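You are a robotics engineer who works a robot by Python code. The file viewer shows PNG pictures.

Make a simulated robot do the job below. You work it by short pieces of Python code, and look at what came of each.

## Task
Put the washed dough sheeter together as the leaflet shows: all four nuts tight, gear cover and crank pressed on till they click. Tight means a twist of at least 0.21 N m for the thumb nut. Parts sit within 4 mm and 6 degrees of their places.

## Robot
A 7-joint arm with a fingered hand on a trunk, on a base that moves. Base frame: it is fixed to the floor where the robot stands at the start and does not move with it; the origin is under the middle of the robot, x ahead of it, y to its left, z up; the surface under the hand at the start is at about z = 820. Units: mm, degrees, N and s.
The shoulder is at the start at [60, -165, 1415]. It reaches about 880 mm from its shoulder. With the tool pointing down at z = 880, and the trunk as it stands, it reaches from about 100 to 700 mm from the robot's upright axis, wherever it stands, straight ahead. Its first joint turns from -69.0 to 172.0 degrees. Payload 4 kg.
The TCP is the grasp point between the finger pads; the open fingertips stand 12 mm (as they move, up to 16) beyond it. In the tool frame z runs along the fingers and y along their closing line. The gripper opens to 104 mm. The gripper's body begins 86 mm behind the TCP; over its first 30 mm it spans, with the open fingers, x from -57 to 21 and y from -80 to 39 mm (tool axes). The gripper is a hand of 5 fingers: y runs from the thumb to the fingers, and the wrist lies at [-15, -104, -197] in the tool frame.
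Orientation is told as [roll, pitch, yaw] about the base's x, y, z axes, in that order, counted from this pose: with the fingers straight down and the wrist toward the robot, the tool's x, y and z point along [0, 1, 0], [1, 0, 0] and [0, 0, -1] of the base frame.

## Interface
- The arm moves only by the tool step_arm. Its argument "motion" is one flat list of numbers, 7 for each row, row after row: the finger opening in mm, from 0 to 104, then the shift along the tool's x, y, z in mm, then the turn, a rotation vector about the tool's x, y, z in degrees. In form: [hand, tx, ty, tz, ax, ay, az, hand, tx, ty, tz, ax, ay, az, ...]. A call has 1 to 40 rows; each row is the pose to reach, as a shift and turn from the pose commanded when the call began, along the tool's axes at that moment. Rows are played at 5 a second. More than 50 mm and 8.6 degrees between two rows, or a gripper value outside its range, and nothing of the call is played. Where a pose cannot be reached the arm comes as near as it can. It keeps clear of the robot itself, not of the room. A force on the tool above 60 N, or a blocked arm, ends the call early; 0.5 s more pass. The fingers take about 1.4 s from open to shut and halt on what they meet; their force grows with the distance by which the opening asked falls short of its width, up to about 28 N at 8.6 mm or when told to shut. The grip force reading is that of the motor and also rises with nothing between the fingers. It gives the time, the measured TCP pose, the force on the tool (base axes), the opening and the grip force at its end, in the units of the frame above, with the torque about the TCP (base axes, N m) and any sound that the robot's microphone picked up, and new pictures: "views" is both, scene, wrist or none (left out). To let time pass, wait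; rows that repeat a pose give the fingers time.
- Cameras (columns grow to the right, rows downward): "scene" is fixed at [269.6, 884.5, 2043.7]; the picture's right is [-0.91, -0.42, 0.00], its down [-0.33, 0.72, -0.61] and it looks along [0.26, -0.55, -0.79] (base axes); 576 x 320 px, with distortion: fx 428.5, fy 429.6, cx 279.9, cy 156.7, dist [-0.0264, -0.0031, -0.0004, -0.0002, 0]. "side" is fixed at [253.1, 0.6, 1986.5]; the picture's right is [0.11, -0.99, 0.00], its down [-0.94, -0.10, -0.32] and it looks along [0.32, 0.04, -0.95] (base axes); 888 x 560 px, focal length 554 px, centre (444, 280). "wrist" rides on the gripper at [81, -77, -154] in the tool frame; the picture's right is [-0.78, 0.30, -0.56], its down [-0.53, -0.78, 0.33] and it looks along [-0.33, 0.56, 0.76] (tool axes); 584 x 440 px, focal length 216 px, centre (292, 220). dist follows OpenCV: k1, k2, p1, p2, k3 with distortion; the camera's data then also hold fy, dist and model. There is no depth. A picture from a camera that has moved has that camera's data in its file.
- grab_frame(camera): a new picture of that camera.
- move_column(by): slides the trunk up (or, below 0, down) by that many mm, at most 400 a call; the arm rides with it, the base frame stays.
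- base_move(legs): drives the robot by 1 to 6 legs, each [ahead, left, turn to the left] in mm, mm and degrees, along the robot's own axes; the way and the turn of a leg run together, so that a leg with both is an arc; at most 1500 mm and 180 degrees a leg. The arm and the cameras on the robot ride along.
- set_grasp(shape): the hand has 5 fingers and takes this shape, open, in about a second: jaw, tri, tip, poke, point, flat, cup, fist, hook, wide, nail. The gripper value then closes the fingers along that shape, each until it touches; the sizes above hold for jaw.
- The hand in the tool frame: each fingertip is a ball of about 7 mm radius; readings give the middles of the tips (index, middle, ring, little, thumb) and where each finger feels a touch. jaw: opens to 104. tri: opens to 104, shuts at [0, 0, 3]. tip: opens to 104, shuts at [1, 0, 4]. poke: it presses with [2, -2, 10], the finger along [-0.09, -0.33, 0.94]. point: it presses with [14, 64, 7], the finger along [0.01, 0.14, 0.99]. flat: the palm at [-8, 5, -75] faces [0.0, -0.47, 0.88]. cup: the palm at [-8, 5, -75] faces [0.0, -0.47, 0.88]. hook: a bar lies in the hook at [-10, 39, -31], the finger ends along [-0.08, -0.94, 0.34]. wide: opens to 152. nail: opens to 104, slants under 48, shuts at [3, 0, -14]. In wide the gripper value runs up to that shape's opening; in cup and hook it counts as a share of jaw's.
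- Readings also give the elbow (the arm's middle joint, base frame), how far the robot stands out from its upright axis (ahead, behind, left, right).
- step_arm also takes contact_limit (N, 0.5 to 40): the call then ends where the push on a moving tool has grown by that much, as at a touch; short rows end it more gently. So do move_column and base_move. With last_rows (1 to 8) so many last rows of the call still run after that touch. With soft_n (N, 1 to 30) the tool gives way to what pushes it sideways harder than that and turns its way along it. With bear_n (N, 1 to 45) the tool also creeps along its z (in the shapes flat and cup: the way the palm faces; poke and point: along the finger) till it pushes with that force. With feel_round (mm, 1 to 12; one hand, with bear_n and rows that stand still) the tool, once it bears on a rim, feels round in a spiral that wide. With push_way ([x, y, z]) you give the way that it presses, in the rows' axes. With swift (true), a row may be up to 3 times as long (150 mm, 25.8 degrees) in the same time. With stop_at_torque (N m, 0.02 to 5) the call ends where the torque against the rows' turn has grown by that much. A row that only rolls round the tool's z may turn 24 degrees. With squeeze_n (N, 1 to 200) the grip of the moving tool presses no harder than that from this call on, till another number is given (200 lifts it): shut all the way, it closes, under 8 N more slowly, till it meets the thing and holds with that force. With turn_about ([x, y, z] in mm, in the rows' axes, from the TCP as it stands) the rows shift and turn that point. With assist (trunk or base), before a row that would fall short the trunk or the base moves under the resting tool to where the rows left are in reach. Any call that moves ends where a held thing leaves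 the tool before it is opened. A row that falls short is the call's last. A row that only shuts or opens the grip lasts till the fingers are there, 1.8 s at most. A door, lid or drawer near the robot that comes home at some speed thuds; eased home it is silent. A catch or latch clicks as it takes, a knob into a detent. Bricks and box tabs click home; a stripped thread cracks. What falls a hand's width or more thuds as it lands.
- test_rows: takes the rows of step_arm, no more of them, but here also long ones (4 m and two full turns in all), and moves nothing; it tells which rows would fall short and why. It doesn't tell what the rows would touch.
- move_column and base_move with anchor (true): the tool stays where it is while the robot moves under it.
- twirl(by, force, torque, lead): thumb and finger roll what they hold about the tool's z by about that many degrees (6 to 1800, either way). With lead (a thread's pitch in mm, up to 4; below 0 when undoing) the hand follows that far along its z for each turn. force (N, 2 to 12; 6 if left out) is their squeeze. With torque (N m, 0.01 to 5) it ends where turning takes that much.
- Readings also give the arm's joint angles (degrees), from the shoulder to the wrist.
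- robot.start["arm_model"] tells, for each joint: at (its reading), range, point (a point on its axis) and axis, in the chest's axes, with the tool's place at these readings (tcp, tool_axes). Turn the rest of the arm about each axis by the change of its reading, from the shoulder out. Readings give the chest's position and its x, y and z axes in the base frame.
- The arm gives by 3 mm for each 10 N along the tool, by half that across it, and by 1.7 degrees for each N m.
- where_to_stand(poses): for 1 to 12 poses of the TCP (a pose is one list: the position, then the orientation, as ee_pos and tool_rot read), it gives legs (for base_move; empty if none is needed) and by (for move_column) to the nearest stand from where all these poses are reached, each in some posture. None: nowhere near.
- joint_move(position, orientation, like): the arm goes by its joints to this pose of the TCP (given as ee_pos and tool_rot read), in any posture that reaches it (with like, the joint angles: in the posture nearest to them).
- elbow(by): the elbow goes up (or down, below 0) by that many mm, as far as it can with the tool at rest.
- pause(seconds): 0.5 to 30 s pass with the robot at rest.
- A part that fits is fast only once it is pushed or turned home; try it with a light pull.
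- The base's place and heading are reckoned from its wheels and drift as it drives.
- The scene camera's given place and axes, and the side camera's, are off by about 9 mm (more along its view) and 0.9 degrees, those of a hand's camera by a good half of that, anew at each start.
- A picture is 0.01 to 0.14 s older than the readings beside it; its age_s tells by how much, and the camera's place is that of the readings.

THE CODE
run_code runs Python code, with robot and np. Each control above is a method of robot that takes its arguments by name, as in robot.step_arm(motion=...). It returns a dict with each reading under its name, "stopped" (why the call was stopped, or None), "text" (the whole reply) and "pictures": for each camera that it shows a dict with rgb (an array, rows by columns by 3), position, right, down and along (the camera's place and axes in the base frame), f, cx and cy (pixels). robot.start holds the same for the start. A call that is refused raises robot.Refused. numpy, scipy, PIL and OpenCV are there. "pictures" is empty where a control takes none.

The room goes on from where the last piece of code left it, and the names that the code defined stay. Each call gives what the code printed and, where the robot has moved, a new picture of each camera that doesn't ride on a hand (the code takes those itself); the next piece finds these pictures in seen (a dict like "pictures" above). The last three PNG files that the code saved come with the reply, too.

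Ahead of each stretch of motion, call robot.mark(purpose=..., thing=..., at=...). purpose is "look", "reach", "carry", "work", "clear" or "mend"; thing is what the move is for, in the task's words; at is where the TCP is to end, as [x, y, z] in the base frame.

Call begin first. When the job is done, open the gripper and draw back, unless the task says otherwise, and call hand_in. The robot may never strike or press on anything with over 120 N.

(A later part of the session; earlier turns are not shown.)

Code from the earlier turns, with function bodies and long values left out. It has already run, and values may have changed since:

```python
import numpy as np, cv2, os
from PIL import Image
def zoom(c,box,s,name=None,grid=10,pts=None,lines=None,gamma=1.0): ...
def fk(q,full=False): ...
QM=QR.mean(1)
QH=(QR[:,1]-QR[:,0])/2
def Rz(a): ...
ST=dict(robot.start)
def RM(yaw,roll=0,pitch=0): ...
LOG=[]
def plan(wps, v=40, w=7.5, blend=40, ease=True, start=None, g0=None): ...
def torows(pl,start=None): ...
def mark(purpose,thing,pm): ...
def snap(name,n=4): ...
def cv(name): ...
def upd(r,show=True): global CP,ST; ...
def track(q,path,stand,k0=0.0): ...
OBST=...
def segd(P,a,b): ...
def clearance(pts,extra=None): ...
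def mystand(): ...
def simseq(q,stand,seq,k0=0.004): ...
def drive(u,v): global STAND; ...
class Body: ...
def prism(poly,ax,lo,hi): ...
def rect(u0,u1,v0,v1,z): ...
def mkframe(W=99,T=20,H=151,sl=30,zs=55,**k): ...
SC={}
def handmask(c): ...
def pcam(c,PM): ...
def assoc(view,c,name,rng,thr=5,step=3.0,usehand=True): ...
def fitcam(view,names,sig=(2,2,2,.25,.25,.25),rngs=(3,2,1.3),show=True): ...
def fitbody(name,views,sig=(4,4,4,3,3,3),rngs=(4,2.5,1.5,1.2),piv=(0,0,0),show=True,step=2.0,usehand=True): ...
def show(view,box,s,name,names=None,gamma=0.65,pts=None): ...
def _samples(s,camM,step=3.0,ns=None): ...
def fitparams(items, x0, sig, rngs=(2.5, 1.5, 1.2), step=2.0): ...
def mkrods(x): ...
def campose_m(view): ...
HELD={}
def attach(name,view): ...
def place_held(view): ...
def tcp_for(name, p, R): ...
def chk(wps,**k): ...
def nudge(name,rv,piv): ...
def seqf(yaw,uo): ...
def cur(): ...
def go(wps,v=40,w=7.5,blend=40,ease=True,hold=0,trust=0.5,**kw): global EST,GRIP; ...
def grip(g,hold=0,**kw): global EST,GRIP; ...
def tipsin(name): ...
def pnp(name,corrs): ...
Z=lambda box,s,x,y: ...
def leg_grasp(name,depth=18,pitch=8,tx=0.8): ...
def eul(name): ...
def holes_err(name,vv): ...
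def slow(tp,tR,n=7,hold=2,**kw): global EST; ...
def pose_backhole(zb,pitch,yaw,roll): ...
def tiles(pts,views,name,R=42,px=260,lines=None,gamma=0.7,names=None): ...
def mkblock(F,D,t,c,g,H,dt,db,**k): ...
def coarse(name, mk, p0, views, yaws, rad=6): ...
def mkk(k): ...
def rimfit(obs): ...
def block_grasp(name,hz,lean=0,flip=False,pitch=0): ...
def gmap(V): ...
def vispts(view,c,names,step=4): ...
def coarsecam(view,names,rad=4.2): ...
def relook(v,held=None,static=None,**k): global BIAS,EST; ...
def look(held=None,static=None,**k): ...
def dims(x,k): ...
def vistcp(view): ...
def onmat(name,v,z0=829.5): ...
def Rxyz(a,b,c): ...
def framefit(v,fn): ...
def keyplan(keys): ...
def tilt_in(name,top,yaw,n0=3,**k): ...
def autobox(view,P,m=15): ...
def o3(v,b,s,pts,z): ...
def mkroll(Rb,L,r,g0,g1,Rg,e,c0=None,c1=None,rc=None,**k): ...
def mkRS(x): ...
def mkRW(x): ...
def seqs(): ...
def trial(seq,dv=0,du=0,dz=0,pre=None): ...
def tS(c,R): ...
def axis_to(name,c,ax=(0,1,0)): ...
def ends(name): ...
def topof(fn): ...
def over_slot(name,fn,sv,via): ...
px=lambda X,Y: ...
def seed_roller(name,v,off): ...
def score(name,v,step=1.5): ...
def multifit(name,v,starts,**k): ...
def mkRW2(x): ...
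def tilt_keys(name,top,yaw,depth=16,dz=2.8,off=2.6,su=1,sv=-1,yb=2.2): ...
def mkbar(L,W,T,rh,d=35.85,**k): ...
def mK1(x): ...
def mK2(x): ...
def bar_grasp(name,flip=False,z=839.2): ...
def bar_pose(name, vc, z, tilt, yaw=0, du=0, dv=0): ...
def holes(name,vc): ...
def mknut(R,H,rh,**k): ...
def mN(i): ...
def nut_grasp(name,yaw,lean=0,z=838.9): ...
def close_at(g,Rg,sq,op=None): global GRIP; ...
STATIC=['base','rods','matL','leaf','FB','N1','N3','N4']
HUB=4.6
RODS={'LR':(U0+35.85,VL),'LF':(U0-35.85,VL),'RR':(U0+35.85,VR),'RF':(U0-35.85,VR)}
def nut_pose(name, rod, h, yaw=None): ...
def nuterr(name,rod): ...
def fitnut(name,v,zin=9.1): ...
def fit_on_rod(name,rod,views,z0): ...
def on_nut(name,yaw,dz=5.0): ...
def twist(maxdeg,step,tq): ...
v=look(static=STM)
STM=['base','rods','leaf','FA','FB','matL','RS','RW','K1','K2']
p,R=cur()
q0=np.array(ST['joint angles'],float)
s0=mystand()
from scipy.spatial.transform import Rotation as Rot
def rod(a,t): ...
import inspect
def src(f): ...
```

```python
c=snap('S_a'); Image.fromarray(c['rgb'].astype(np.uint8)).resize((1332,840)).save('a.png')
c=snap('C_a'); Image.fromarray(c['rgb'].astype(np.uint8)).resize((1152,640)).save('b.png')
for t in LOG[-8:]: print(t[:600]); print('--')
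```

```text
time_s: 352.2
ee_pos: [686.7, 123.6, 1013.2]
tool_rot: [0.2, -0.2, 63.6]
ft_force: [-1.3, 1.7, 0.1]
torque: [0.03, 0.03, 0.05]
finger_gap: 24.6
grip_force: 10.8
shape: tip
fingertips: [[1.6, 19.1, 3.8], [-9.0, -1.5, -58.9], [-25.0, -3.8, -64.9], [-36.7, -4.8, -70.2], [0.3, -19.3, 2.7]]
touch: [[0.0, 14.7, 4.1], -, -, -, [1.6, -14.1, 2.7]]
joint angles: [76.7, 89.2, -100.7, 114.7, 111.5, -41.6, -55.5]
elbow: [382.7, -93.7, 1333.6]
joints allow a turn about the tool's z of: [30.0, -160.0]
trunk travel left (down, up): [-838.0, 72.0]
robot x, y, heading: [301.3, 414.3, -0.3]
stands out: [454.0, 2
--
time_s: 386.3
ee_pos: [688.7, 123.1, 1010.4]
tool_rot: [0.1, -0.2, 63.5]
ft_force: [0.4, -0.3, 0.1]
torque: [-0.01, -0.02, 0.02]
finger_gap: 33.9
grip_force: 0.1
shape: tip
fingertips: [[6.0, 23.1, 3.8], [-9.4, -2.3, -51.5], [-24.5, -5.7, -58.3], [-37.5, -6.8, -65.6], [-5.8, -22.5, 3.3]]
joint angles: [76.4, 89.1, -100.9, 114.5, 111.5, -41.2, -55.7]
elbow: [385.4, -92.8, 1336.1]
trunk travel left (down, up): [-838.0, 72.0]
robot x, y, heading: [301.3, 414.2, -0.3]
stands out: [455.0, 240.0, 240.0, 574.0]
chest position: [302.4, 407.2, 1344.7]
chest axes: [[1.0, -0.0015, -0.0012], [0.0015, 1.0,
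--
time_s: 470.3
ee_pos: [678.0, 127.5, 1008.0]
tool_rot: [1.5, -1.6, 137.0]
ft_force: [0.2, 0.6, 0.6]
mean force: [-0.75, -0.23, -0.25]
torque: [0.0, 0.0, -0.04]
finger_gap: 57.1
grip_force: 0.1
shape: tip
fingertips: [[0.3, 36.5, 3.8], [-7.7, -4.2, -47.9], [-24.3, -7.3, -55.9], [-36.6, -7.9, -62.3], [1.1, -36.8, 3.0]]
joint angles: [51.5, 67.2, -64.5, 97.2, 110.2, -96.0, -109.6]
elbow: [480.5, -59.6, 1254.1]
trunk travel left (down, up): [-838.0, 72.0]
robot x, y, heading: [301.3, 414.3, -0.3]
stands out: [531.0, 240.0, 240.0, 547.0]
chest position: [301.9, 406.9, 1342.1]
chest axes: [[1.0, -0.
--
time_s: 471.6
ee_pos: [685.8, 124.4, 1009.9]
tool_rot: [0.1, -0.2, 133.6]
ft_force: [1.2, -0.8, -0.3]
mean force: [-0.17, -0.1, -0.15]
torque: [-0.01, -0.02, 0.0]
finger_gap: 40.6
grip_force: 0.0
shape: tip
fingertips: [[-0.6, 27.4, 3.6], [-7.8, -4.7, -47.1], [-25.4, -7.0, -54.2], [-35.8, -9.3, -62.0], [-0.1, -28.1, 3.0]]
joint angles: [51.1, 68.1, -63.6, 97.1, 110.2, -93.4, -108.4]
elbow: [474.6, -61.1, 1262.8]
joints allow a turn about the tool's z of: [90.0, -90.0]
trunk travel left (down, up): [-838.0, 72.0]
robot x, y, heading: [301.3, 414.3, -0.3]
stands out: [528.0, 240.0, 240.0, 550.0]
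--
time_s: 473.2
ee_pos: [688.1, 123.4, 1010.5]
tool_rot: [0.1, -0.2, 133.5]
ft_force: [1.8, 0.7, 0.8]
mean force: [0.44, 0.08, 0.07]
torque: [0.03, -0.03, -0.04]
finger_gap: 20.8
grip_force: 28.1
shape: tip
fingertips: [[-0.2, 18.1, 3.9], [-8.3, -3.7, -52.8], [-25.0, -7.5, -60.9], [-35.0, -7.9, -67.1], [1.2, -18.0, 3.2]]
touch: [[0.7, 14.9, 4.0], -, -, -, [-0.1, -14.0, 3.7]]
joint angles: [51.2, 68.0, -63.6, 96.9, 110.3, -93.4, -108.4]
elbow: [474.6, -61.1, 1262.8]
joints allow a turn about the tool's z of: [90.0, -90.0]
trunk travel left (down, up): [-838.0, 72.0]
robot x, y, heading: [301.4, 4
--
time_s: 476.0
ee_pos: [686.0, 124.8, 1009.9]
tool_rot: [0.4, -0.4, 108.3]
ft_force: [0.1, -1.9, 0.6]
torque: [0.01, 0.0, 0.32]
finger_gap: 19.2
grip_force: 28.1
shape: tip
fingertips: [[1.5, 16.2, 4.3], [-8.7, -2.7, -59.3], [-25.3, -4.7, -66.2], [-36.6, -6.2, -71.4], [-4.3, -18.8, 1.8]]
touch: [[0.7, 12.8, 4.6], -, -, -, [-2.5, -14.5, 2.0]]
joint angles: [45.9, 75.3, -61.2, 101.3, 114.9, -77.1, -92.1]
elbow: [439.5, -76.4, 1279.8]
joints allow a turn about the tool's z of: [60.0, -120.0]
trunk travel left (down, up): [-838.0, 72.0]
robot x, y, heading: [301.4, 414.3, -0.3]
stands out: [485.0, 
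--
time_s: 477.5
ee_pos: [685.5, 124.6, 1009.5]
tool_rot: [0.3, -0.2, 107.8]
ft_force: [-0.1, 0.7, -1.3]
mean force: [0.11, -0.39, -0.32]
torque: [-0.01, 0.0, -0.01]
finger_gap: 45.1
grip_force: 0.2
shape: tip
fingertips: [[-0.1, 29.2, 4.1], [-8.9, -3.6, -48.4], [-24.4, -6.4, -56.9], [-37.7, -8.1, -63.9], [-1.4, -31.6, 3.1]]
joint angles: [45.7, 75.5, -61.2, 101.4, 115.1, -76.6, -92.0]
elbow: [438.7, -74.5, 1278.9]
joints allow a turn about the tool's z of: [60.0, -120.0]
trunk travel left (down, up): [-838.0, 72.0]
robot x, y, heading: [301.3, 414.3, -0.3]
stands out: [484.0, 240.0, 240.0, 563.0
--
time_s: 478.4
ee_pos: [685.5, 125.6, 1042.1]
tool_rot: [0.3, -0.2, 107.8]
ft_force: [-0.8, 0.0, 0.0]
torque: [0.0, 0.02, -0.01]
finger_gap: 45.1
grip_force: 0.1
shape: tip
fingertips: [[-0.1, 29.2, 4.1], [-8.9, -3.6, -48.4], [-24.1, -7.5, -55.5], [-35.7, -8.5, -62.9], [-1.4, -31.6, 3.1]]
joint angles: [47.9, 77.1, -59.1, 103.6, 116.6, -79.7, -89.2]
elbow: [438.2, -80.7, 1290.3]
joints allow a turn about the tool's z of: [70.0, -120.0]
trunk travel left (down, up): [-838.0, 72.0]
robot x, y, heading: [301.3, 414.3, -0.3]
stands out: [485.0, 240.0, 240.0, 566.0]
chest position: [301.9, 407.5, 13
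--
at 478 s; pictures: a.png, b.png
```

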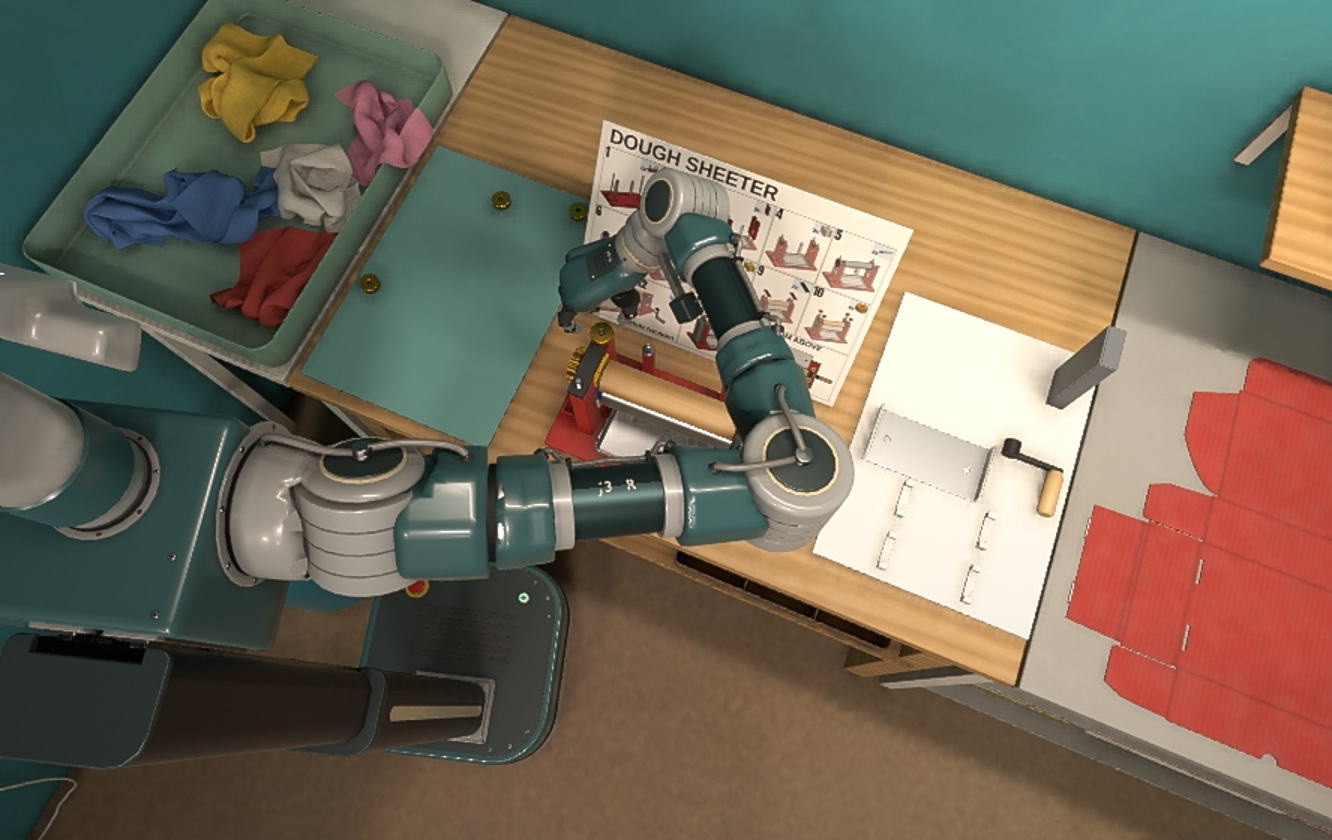

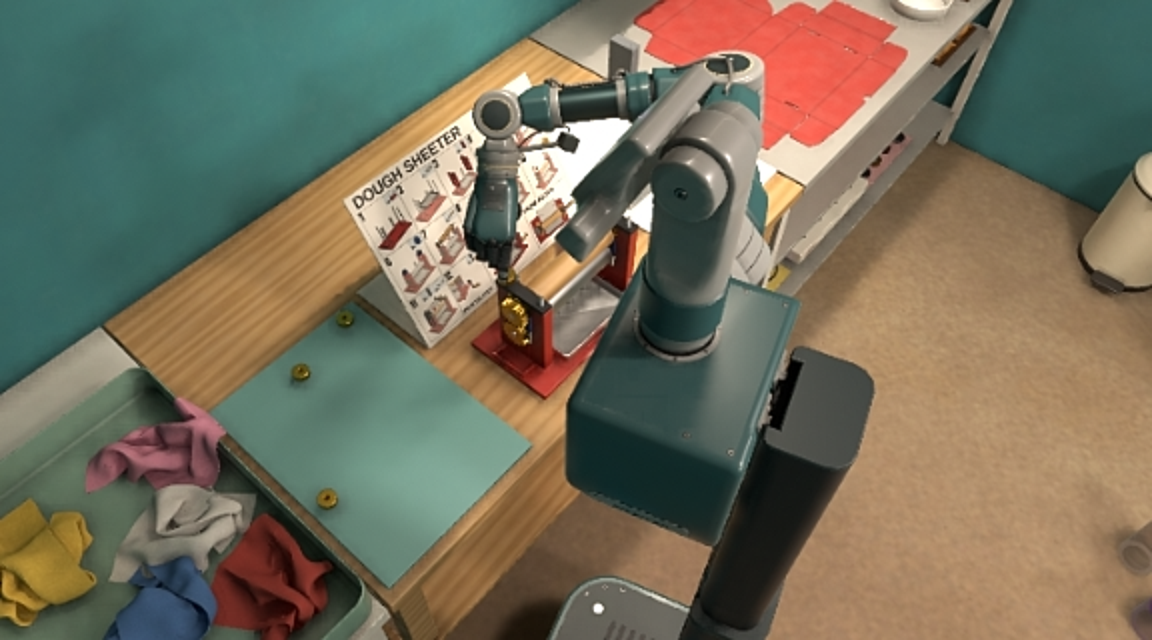

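```python
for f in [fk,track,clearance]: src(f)
print(mystand())
for i,t in enumerate(LOG[-22:-8]):
    L=t.split('\n'); print([l for l in L if l.split(':')[0] in('time_s','ee_pos','tool_rot','finger_gap','stopped')], L[0][:200] if not L[0].startswith('time') else '')
print(LOG[-8][-400:]); print(LOG[-7][-600:]);print(LOG[-6][-600:])
```

```text
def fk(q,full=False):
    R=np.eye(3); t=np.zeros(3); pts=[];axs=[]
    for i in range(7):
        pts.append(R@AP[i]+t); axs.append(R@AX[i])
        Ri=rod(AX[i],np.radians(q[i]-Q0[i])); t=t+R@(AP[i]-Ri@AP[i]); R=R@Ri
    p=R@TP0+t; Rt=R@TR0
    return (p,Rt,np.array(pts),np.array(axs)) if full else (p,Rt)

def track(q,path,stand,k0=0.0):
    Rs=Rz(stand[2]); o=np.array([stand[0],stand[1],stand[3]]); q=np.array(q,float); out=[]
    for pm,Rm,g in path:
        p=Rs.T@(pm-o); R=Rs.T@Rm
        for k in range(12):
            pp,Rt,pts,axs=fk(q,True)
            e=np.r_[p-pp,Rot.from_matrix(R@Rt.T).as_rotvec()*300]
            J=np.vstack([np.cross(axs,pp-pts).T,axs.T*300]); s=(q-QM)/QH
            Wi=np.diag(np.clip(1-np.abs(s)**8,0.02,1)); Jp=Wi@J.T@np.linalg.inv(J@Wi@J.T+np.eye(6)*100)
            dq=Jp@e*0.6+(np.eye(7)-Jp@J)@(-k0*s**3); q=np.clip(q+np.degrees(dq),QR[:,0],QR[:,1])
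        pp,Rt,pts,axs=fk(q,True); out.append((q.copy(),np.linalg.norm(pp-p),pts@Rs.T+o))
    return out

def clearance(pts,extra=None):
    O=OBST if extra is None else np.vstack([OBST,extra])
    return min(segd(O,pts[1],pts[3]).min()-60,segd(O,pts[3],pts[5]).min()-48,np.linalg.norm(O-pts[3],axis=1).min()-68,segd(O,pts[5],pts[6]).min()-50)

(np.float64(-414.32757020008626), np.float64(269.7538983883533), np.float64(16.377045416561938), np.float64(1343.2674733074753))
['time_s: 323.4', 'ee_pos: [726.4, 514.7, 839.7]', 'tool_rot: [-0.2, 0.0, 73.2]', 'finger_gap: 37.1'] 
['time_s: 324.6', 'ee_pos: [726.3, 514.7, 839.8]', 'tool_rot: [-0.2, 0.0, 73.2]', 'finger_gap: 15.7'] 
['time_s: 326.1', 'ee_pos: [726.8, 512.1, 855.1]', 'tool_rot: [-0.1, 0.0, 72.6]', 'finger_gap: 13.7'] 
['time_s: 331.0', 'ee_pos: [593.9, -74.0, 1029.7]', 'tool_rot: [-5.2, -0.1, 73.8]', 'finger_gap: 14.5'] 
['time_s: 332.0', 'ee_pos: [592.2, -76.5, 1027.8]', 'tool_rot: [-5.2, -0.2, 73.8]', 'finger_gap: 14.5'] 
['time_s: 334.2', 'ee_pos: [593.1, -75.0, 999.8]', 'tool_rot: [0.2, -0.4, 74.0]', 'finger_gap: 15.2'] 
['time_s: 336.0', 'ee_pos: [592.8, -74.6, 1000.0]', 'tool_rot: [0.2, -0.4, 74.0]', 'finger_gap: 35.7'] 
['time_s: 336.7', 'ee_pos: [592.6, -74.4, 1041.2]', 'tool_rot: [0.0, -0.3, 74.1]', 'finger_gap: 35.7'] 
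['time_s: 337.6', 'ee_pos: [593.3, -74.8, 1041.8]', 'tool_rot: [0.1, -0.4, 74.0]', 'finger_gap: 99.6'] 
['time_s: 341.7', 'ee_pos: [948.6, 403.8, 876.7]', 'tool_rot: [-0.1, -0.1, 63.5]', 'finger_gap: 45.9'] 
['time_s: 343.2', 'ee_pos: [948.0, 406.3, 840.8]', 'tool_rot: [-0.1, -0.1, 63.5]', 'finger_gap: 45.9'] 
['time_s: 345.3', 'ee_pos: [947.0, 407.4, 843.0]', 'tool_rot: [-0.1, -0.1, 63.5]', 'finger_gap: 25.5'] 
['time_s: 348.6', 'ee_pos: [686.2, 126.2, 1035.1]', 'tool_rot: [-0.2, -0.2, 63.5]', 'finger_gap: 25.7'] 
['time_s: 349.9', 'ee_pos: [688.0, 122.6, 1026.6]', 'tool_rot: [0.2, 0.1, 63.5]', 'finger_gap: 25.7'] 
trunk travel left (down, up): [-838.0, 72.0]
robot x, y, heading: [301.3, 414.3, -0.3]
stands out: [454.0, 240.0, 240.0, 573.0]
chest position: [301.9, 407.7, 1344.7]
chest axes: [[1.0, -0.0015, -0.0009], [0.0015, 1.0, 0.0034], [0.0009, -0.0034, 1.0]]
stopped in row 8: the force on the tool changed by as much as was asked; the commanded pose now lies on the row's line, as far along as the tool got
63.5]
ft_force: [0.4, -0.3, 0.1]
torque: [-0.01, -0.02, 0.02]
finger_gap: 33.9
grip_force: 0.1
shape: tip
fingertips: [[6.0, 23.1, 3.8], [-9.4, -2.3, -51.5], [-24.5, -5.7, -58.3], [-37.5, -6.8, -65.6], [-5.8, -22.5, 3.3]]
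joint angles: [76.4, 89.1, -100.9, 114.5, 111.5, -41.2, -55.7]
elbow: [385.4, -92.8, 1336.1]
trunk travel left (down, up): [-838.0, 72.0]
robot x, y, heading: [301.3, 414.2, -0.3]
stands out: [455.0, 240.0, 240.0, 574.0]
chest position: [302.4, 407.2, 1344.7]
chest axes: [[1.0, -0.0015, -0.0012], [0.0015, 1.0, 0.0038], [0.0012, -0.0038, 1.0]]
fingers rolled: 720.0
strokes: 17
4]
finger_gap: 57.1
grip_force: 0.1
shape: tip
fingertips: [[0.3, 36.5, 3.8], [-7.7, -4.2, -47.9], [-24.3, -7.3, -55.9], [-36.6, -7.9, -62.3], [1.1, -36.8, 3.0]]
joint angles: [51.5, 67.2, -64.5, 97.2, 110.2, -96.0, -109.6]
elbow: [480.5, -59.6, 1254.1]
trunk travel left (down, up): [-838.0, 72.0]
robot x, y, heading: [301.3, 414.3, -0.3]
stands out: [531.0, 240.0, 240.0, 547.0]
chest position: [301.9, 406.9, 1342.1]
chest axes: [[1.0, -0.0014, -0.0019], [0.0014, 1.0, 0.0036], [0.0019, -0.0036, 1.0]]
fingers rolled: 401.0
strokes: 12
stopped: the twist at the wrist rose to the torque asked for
at 478 s; pictures: none, as the robot has not moved
```

```python
# leaflet as point cloud
LP=np.array([[134+(z-824)*0.565,v,z] for z in np.arange(824,1090,8) for v in np.arange(-211,212,8.44)])
def handpts(p,R):
    # rough hull points of hand (tool frame)
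    P=[[x,y,z] for x in(-58,-20,22) for y in(-75,-20,40) for z in(-60,-86,-116)]+[[x,y,z] for x in(-50,20) for y in(-100,-40) for z in(-150,)]
    return np.array(P)@R.T+p
def sim2(seq,stand=None,q=None):
    stand=stand or mystand(); q=np.array(ST['joint angles']) if q is None else q
    Rs=Rz(stand[2]); p,R=fk(q); st=(Rs@p+[stand[0],stand[1],stand[3]],Rs@R)
    for name,wps in seq:
        pl=plan(wps,start=st); o=track(q,pl,stand,0.004); q=o[-1][0]; st=pl[-1][:2]
        marg=min(np.min(QH-np.abs(a[0]-QM)) for a in o)
        dl=[];dh=[];dc=[]
        for a,(p,R,g) in zip(o,pl):
            pts=a[2]; w=p+R@[-15,-104,-197]; cam=p+R@[81,-77,-154]
            dl.append(min(segd(LP,pts[3],pts[5]).min()-45,segd(LP,pts[5],w).min()-45,segd(LP,w,p+R@[-15,-50,-120]).min()-40))
            dh.append(np.linalg.norm(LP[:,None]-handpts(p,R)[None],axis=2).min()); dc.append(np.linalg.norm(LP-cam,axis=1).min()-25)
        print(' %-6s err %4.0f clear %4.0f lim %3.0f leaf arm %3.0f hand %3.0f cam %3.0f'%(name,max(a[1] for a in o),min(clearance(a[2]) for a in o),marg,min(dl),min(dh),min(dc)),np.round(q).astype(int),np.round(o[-1][2][3]).astype(int))
    return q
for yaw in (40,55,70):
    g,Rg=nut_grasp('N3',yaw)
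    print(yaw); sim2([('to',[((90,290,1030),RM(85)),(g+[0,0,32],Rg)]),('down',[(g,Rg)]),('up',[(g+[-20,0,60],Rg),((100,260,1050),RM(80)),((35.7,-110,1060),RM(110)),((35.7,-110,1030),RM(110))]),('dn',[((35.7,-110,1008),RM(110))]),('tw',[((35.7,-110,1008),RM(50))])])
g,Rg=nut_grasp('N3',55)
chk([((90,290,1030),RM(85),46),(g+[0,0,32],Rg,46),(g,Rg)])
```

```text
40
 to     err    0 clear   70 lim  37 leaf arm  77 hand  55 cam 182 [ 51  23 -66  59  49 -41  12] [ -34   92 1151]
 down   err    0 clear   63 lim  43 leaf arm  73 hand  79 cam 182 [ 50  20 -66  53  50 -37   9] [ -40  107 1141]
 up     err    0 clear   67 lim  31 leaf arm  80 hand  61 cam 187 [  36   93  -61   79  133  -82 -118] [-210 -191 1352]
 dn     err    0 clear  118 lim  31 leaf arm 168 hand 136 cam 270 [  35   91  -62   78  133  -80 -120] [-204 -190 1343]
 tw     err    0 clear  118 lim  10 leaf arm 170 hand 138 cam 275 [ 40 107 -81  98 153 -33 -87] [-267 -198 1410]
55
 to     err    0 clear   57 lim  37 leaf arm  59 hand  51 cam 161 [ 53  23 -66  53  69 -40 -17] [ -28   97 1159]
 down   err    0 clear   47 lim  42 leaf arm  50 hand  70 cam 155 [ 52  19 -65  46  72 -37 -24] [ -34  115 1148]
 up     err    0 clear   53 lim  31 leaf arm  56 hand  53 cam 161 [  36   93  -61   79  133  -82 -118] [-209 -191 1352]
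 dn     err    0 clear  118 lim  31 leaf arm 168 hand 136 cam 270 [  35   91  -62   78  133  -80 -120] [-204 -190 1343]
 tw     err    0 clear  118 lim  10 leaf arm 170 hand 138 cam 275 [ 40 107 -81  98 153 -33 -87] [-267 -198 1410]
70
 to     err    0 clear   42 lim  37 leaf arm  39 hand  50 cam 135 [ 55  19 -63  43  85 -46 -47] [ -23  118 1165]
 down   err    0 clear   31 lim  32 leaf arm  33 hand  77 cam 127 [ 54  15 -61  34  88 -44 -55] [ -28  143 1156]
 up     err    0 clear   37 lim  31 leaf arm  37 hand  47 cam 133 [  35   93  -60   79  133  -82 -118] [-209 -191 1352]
 dn     err    0 clear  118 lim  31 leaf arm 168 hand 136 cam 270 [  34   91  -61   78  133  -80 -120] [-204 -190 1343]
 tw     err    0 clear  118 lim  10 leaf arm 170 hand 138 cam 275 [ 39 107 -81  98 153 -33 -87] [-266 -198 1410]
rows 14 err 0 clear 47 lim 37 [ 52  19 -66  46  72 -37 -24] | every row is in reach
at 478 s; pictures: scene, side
```

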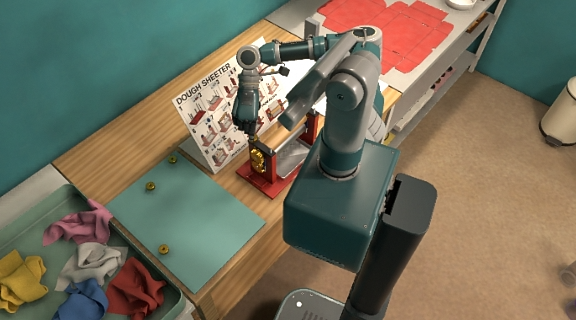

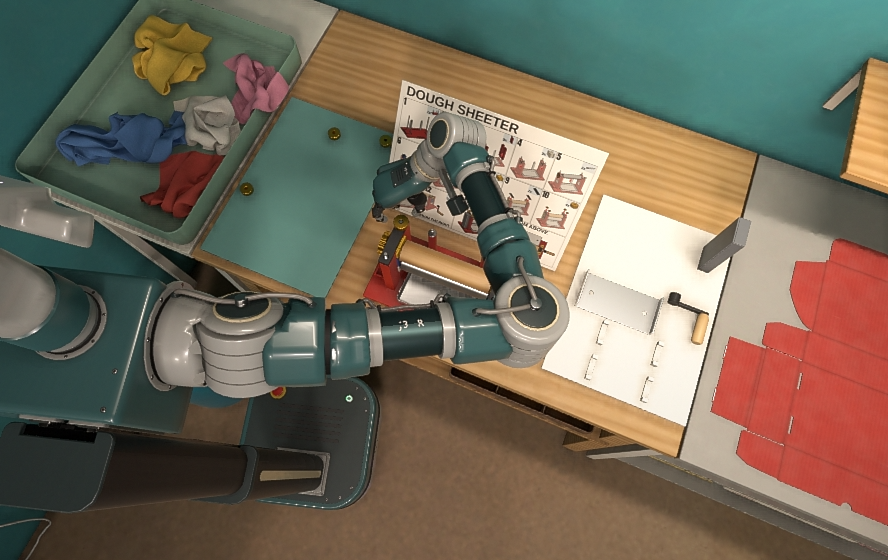

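```python
for yaw in (10,0,-10,-20,-30,-45):
    g,Rg=nut_grasp('N4',yaw)
    print('N4',yaw); sim2([('to',[((70,300,1030),RM(40)),((220,320,920),Rg),(g+[0,0,32],Rg)]),('down',[(g,Rg)])])
for yaw in (35,70,100):
    g,Rg=nut_grasp('N1',yaw)
    print('N1',yaw); sim2([('to',[((40,300,1030),RM(100)),(g+[0,-20,100],Rg),(g+[0,0,32],Rg)]),('down',[(g,Rg)])])
print(OBST.shape, OBST.min(0),OBST.max(0))
```

```text
N4 10
 to     err    0 clear   -5 lim  20 leaf arm  -5 hand   6 cam 110 [ 47  33 -61  66  30 -49  47] [ -51   32 1150]
 down   err    0 clear   -1 lim  53 leaf arm  -7 hand   9 cam 105 [ 46  30 -62  61  29 -45  47] [ -54   45 1139]
N4 0
 to     err    0 clear    6 lim  20 leaf arm   4 hand   3 cam 120 [ 46  31 -60  67  24 -56  58] [ -51   43 1144]
 down   err    0 clear    7 lim  51 leaf arm   4 hand   3 cam 117 [ 45  28 -61  61  22 -51  59] [ -55   56 1134]
N4 -10
 to     err    0 clear   17 lim  20 leaf arm  13 hand  15 cam 129 [ 46  28 -60  65  19 -62  68] [ -50   58 1140]
 down   err    0 clear   17 lim  49 leaf arm  14 hand  16 cam 127 [ 45  26 -60  59  17 -57  69] [ -54   70 1131]
N4 -20
 to     err    0 clear   28 lim  20 leaf arm  22 hand  18 cam 136 [ 47  25 -59  63  16 -68  77] [ -48   75 1137]
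 down   err    0 clear   28 lim  46 leaf arm  24 hand  25 cam 136 [ 46  23 -60  57  14 -63  78] [ -52   88 1129]
N4 -30
 to     err    0 clear   38 lim  20 leaf arm  31 hand  20 cam 142 [ 48  22 -58  59  13 -74  84] [ -45   94 1136]
 down   err    0 clear   40 lim  43 leaf arm  33 hand  29 cam 143 [ 47  20 -59  53  12 -69  85] [ -49  108 1129]
N4 -45
 to     err    0 clear   52 lim  18 leaf arm  43 hand  16 cam 148 [ 50  17 -56  52  11 -81  95] [ -40  128 1140]
 down   err    0 clear   55 lim  37 leaf arm  46 hand  35 cam 151 [ 49  14 -57  44  10 -76  96] [ -44  144 1135]
N1 35
 to     err    0 clear   26 lim  31 leaf arm 180 hand 148 cam 271 [ 38  15 -71  90  12 -66  53] [ -91  124 1085]
 down   err    0 clear   27 lim  37 leaf arm 253 hand 252 cam 388 [ 36  14 -71  85  10 -61  54] [-100  128 1078]
N1 70
 to     err    0 clear   40 lim  33 leaf arm 180 hand 148 cam 270 [ 44  20 -73  86  42 -48   9] [ -63  102 1114]
 down   err    0 clear   33 lim  42 leaf arm 215 hand 229 cam 334 [ 42  19 -74  81  42 -44   7] [ -71  109 1104]
N1 100
 to     err    0 clear   55 lim  33 leaf arm 180 hand 148 cam 270 [ 49  18 -74  74  75 -50 -40] [ -45  121 1132]
 down   err    0 clear   46 lim  39 leaf arm 188 hand 235 cam 280 [ 47  16 -74  69  76 -48 -45] [ -55  130 1121]
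(67, 3) [ -50. -210.  900.] [ 282.03  210.   1086.  ]
at 478 s; pictures: none, as the robot has not moved
```

```python
g,Rg=nut_grasp('N3',50)
mark('reach','second thumb nut',g)
go([((100,290,1030),RM(80),46),(g+[0,0,32],Rg,46)],hold=2)
v=look(); 
p_old=SC['N3'].p.copy()
fitbody('N3',[v],sig=(3,3,.15,.15,.15,.1),rngs=(3,2,1.5,1.2),step=1.0); print(np.round(SC['N3'].p-p_old,2))
show(v,autobox(v,[SC['N3'].p],60),6,'a.png',['N3'])
show(v,np.array([0,0,584,440]),2,'b.png')
```

```text
t 481.8 stop None | M [254.8 392.4 878.2] [-0.2 -0.1 50.1] F [0.3 0.4 0.9] T [-0.04 -0.01 -0.01] gap 45.9 gf 0.0 q [ 53  24 -67  58  62 -40  -5] elb [ -31   89 1158] {'mean force': [-0.34, 0.15, -0.64]}
W136 cam [-0.28  0.51 -0.8   0.07 -0.03 -0.01] n 192 med 0.2
  vis TCP [255.9 391.  877.1] [-0.15, 0.01, 50.08] vis-read [ 0.5  0.7 -0.8]
N3 p [253.94 390.74 833.64] rpy [-0. -0.  0.] n 222 med 0.15 sd [0.18 0.14 0.16 0.15 0.15 0.1 ]
[ 0.04 -0.01  0.01]
at 482 s; pictures: scene, side, a.png, b.png
```

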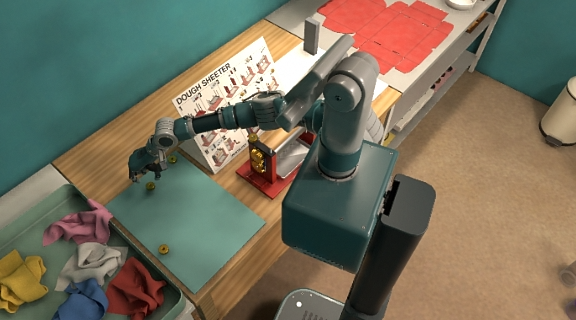

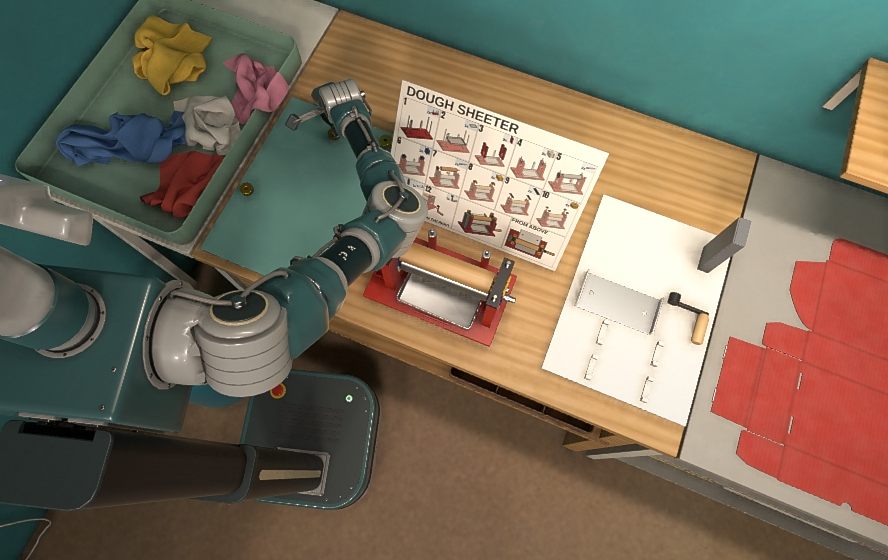

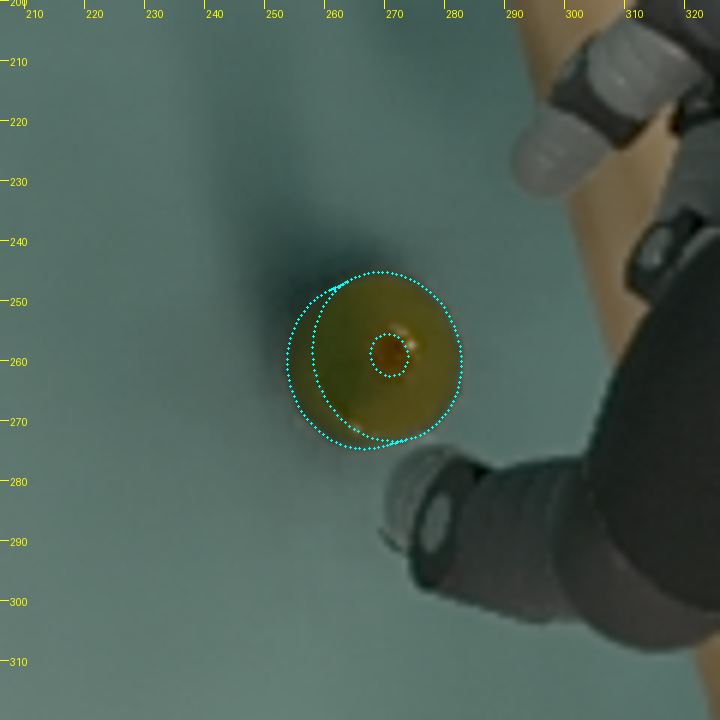

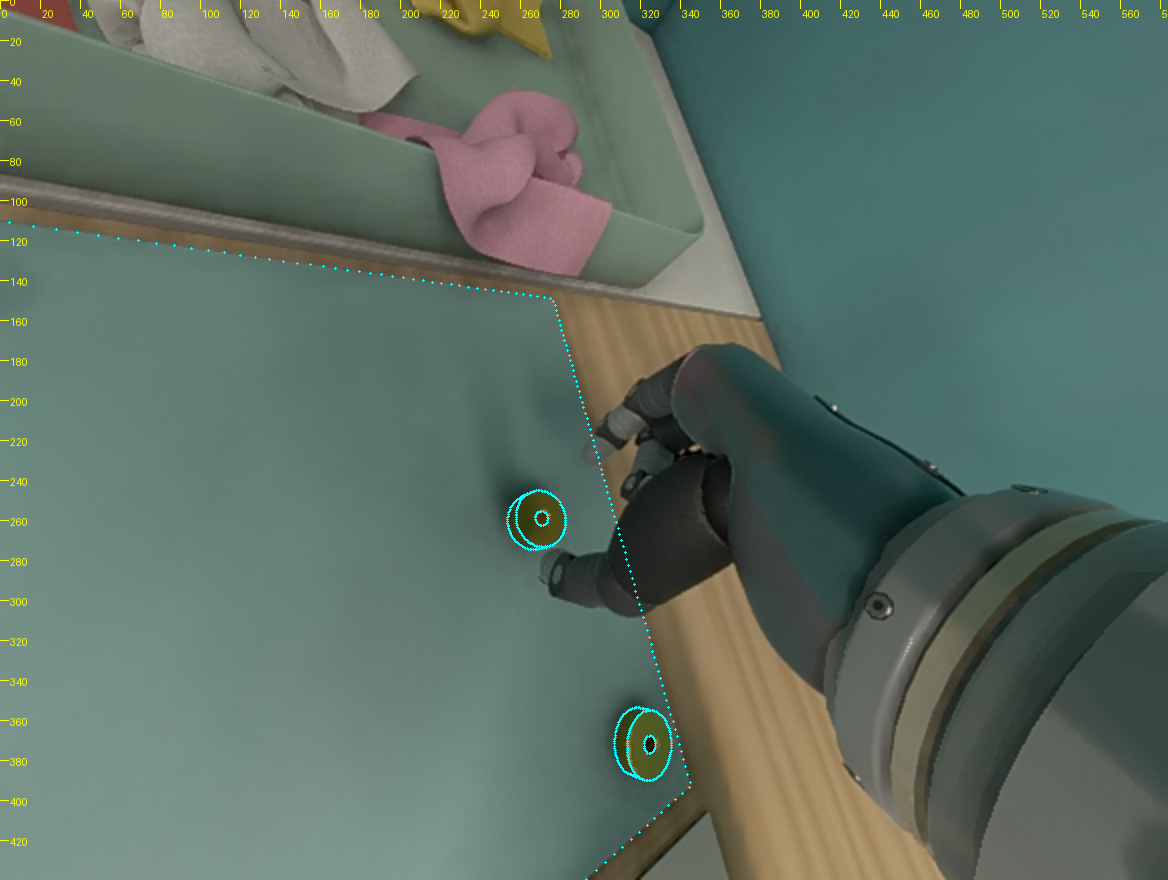

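```python
g,Rg=nut_grasp('N3',50)
slow(g,Rg,n=5,hold=1)
close_at(g,Rg,10,op=40)
print(ST['fingertips'],ST.get('touch'))
STATIC.remove('N3')
v=look()
fitbody('N3',[v],sig=(3,3,.3,.15,.15,.1),rngs=(3,2,1.5,1.2),step=1.0); SC['N3'].R=np.eye(3); attach('N3',v)
tp,tR=cur(); print(np.round(tR.T@(SC['N3'].p-tp),2))
show(v,autobox(v,[SC['N3'].p],60),6,'a.png',['N3'])
```

```text
t 483.9 stop None | M [253.9 389.7 840. ] [-0.3 -0.  50.2] F [-0.4 -0.3  0.2] T [ 0.01 -0.02 -0.03] gap 45.6 gf 0.0 q [ 52  21 -68  50  65 -35 -10] elb [ -35  105 1148] {}
t 485.6 stop None | M [255.3 392.7 842.3] [ 0.4 -0.2 49.7] F [-0.   0.1  0.8] T [-0.    0.04 -0.04] gap 24.8 gf 9.7 q [ 52  21 -68  50  65 -36 -10] elb [ -34  108 1148] {'mean force': [-0.1, 0.44, 0.19], 'touch': [[0.5, 14.1, 5.2], None, None, None, [1.0, -13.8, 2.9]]}
[[-0.2, 17.8, 4.5], [-9.5, -4.1, -55.6], [-24.4, -6.8, -62.9], [-36.0, -7.4, -68.7], [0.6, -19.6, 3.4]] [[0.5, 14.1, 5.2], None, None, None, [1.0, -13.8, 2.9]]
W137 cam [-0.58  0.24 -0.16  0.06 -0.03 -0.08] n 112 med 0.23
  vis TCP [255.7 392.2 841.9] [0.38, -0.18, 49.65] vis-read [ 0.4  0.8 -0.7]
N3 p [254.59 392.17 833.64] rpy [-0.01 -0.    0.  ] n 150 med 0.25 sd [0.32 0.27 0.3  0.15 0.15 0.1 ]
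[ 0.72 -0.75  8.3 ]
at 486 s; pictures: scene, side, a.png
```

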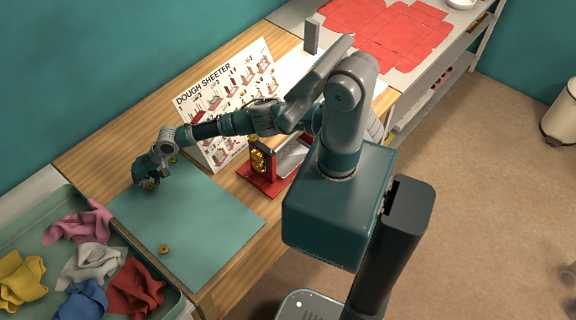

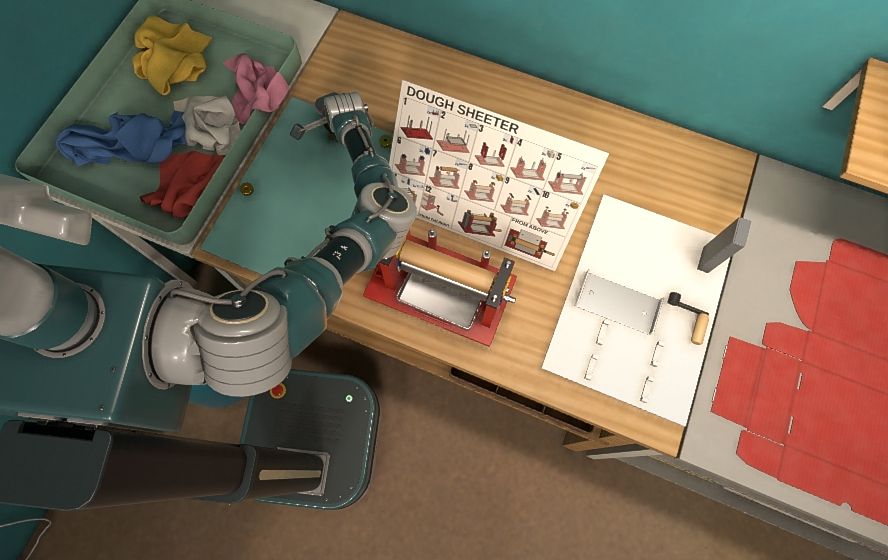

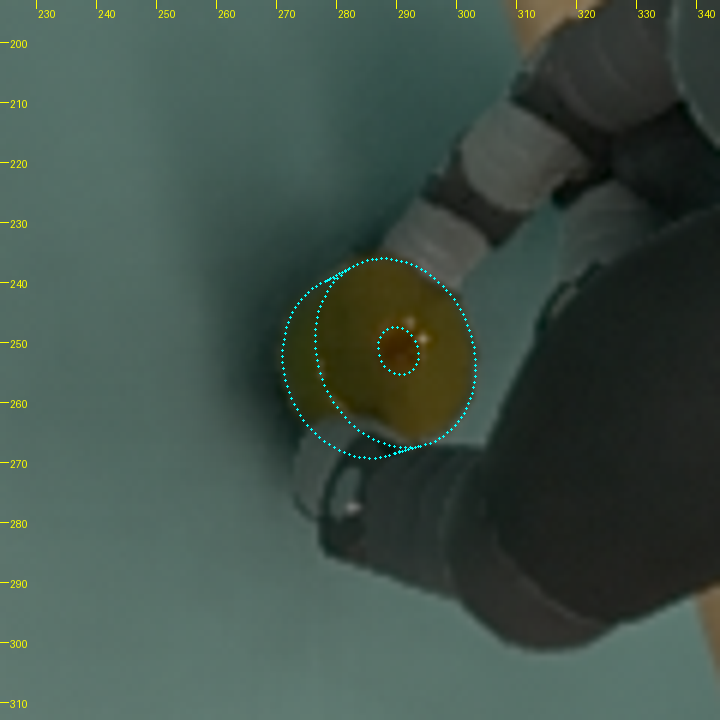

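```python
tp,tR=nut_pose('N3','RR',8,yaw=110); print(np.round(tp,1))
mark('carry','second thumb nut onto the right rear rod',tp-[0,0,18])
p0,_=cur()
wps=[(p0+[-8,-2,50],None),((90,260,1060),RM(80)),(tp+[0,20,28],tR),(tp,tR)]
chk(wps)
go(wps,hold=2)
v=look(static=STM); fitnut('N3',v,zin=8.4); e=nuterr('N3','RR')
show(v,autobox(v,[SC['N3'].p],70),5,'a.png',['N3','rods','K1'])
print(ST['fingertips'])
```

```text
[  36.2 -109.2 1031.8]
rows 20 err 0 clear 58 lim 31 [  39   93  -63   79  133  -83 -118] | every row is in reach
t 490.4 stop None | M [  35.7 -109.6 1031. ] [  0.6  -0.1 110.1] F [ 0.6 -0.7 -0.9] T [-0.02 -0.01  0.  ] gap 24.8 gf 10.4 q [  38   94  -61   81  132  -82 -117] elb [-213 -190 1353] {'mean force': [-0.37, -0.43, -0.66], 'touch': [[-1.0, 13.7, 3.7], None, None, None, [0.2, -13.9, 3.2]]}
W138 cam [-0.62 -1.3  -0.03  0.03 -0.13 -0.11] n 665 med 0.23
  vis TCP [  34.3 -109.  1031.6] [0.52, -0.21, 110.0] vis-read [-1.1  1.6 -0. ]
in hand [ 1.18 -0.27  8.38]
N3 hub-tip [-2.49  0.53  7.68] axis [ 0.5 -0. ]
[[-0.2, 17.8, 4.5], [-9.3, -2.6, -57.5], [-24.8, -4.7, -65.8], [-36.5, -6.0, -70.6], [0.6, -19.6, 3.4]]
at 490 s; pictures: scene, side, a.png
```

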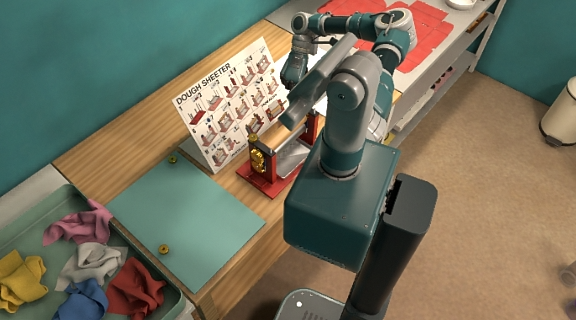

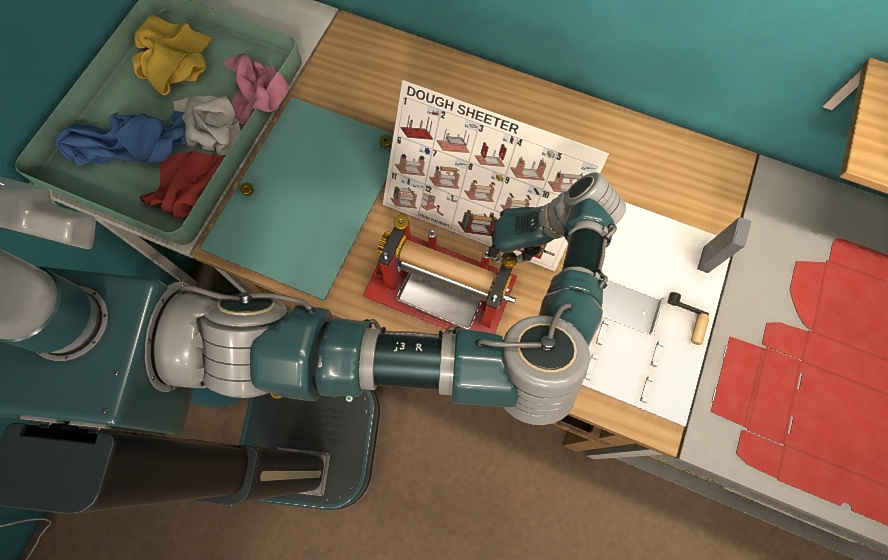

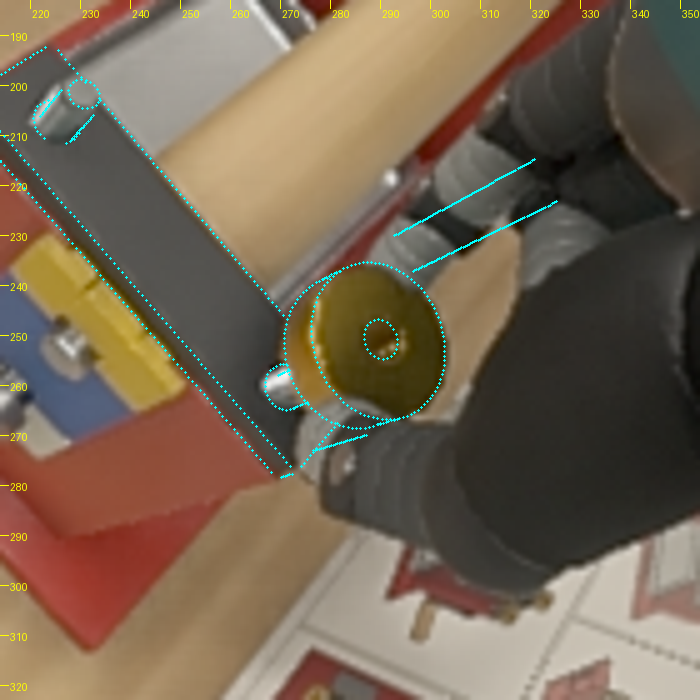

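```python
tp,tR=nut_pose('N3','RR',1.5)
slow(tp,tR,n=3,hold=2)
v=look(static=STM); fitnut('N3',v,zin=8.4); e=nuterr('N3','RR')
show(v,autobox(v,[SC['N3'].p],40),9,'a.png',['N3','rods','K1'])
zoom(cv(v),autobox(v,[SC['N3'].p],40),9,gamma=0.6).save('b.png')
```

```text
t 491.4 stop None | M [  38.5 -111.4 1026.9] [  0.    0.1 110.2] F [0.7 0.5 0. ] T [ 0.   -0.04  0.  ] gap 24.8 gf 9.9 q [  38   93  -61   80  132  -82 -118] elb [-211 -191 1347] {'mean force': [0.05, -0.28, -0.92], 'touch': [[-0.3, 13.0, 3.5], None, None, None, [0.0, -13.5, 3.5]]}
W139 cam [ 0.   -1.23  0.9   0.06 -0.12 -0.09] n 690 med 0.21
  vis TCP [  38.1 -110.5 1026.7] [-0.09, -0.01, 109.98] vis-read [-0.9  2.2 -0.4]
in hand [ 1.18 -0.31  8.37]
N3 hub-tip [ 1.44 -1.07  2.84] axis [-0.1 -0. ]
at 491 s; pictures: scene, side, a.png, b.png
```

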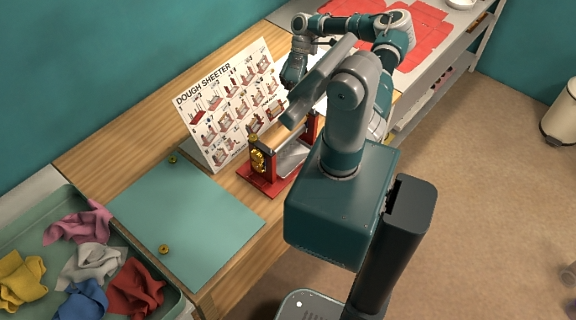

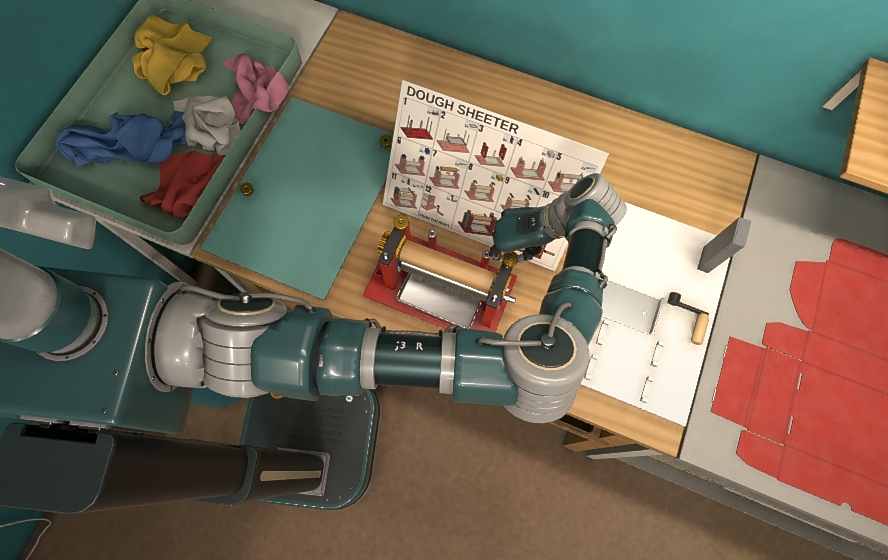

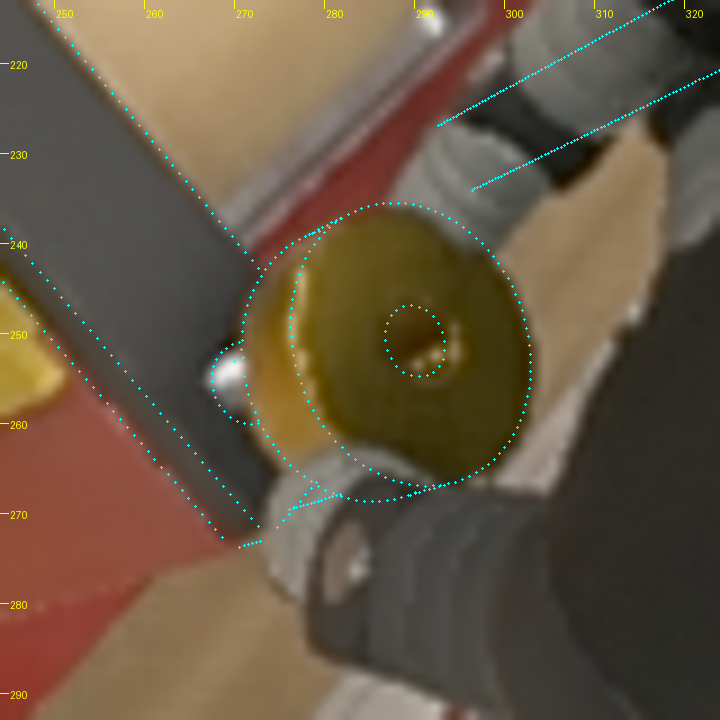

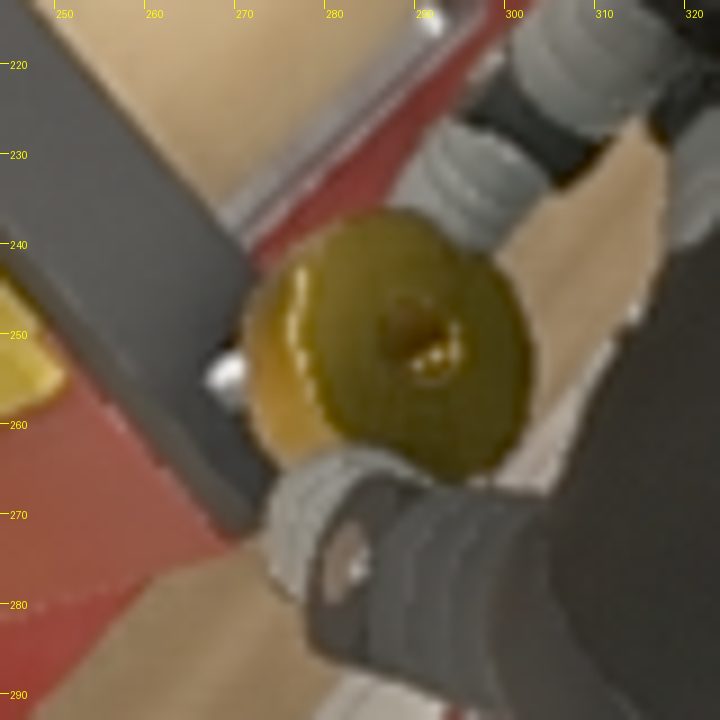

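```python
def put_nut(name,rk,gain=0.7):
    e=nuterr(name,rk); keys=[]
    for h,n in((0.8,2),(-4,3),(-14,4)):
        tp,tR=nut_pose(name,rk,h); tp[:2]+=(1-gain)*e[:2]; keys.append(((tp,tR),n))
    r=upd(robot.step_arm(motion=torows(keyplan(keys)),contact_limit=3)); return r
put_nut('N3','RR')
v=look(static=STM); fitnut('N3',v,zin=8.2); e=nuterr('N3','RR')
show(v,autobox(v,[SC['N3'].p],40),9,'a.png',['N3','rods','K1'])
print(ST['fingertips'])
```

```text
N3 hub-tip [ 1.44 -1.07  2.84] axis [-0.1 -0. ]
t 492.8 stop stopped in row 5: the force on the tool changed by as much as was asked; the commanded pose now lies on the row's line, as far along as the tool got | M [  37.1 -110.4 1024.9] [ -0.    0.1 110.2] F [-0.1  0.6  1. ] T [ 0.01 -0.02 -0.03] gap 24.4 gf 10.5 q [  37   93  -61   80  132  -82 -118] elb [-212 -191 1349] {'touch': [[-0.5, 13.3, 2.9], None, None, None, [0.2, -14.4, 3.2]], 'stopped in row 5': "the force on the tool changed by as much as was asked; the commanded pose now lies on the row's line, as far along as the tool got"}
W140 cam [-0.95 -2.26 -0.8   0.04 -0.08 -0.23] n 662 med 0.2
  vis TCP [  36.3 -110.7 1025.4] [-0.09, -0.02, 109.97] vis-read [-1.6  1.5  0.2]
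in hand [ 0.74 -0.09  8.18]
N3 hub-tip [-0.07 -0.86  1.77] axis [-0.1 -0.1]
[[-0.2, 17.8, 4.5], [-9.3, -2.6, -57.5], [-24.8, -4.7, -65.8], [-36.5, -6.0, -70.6], [-1.0, -19.4, 3.2]]
at 493 s; pictures: scene, side, a.png
```

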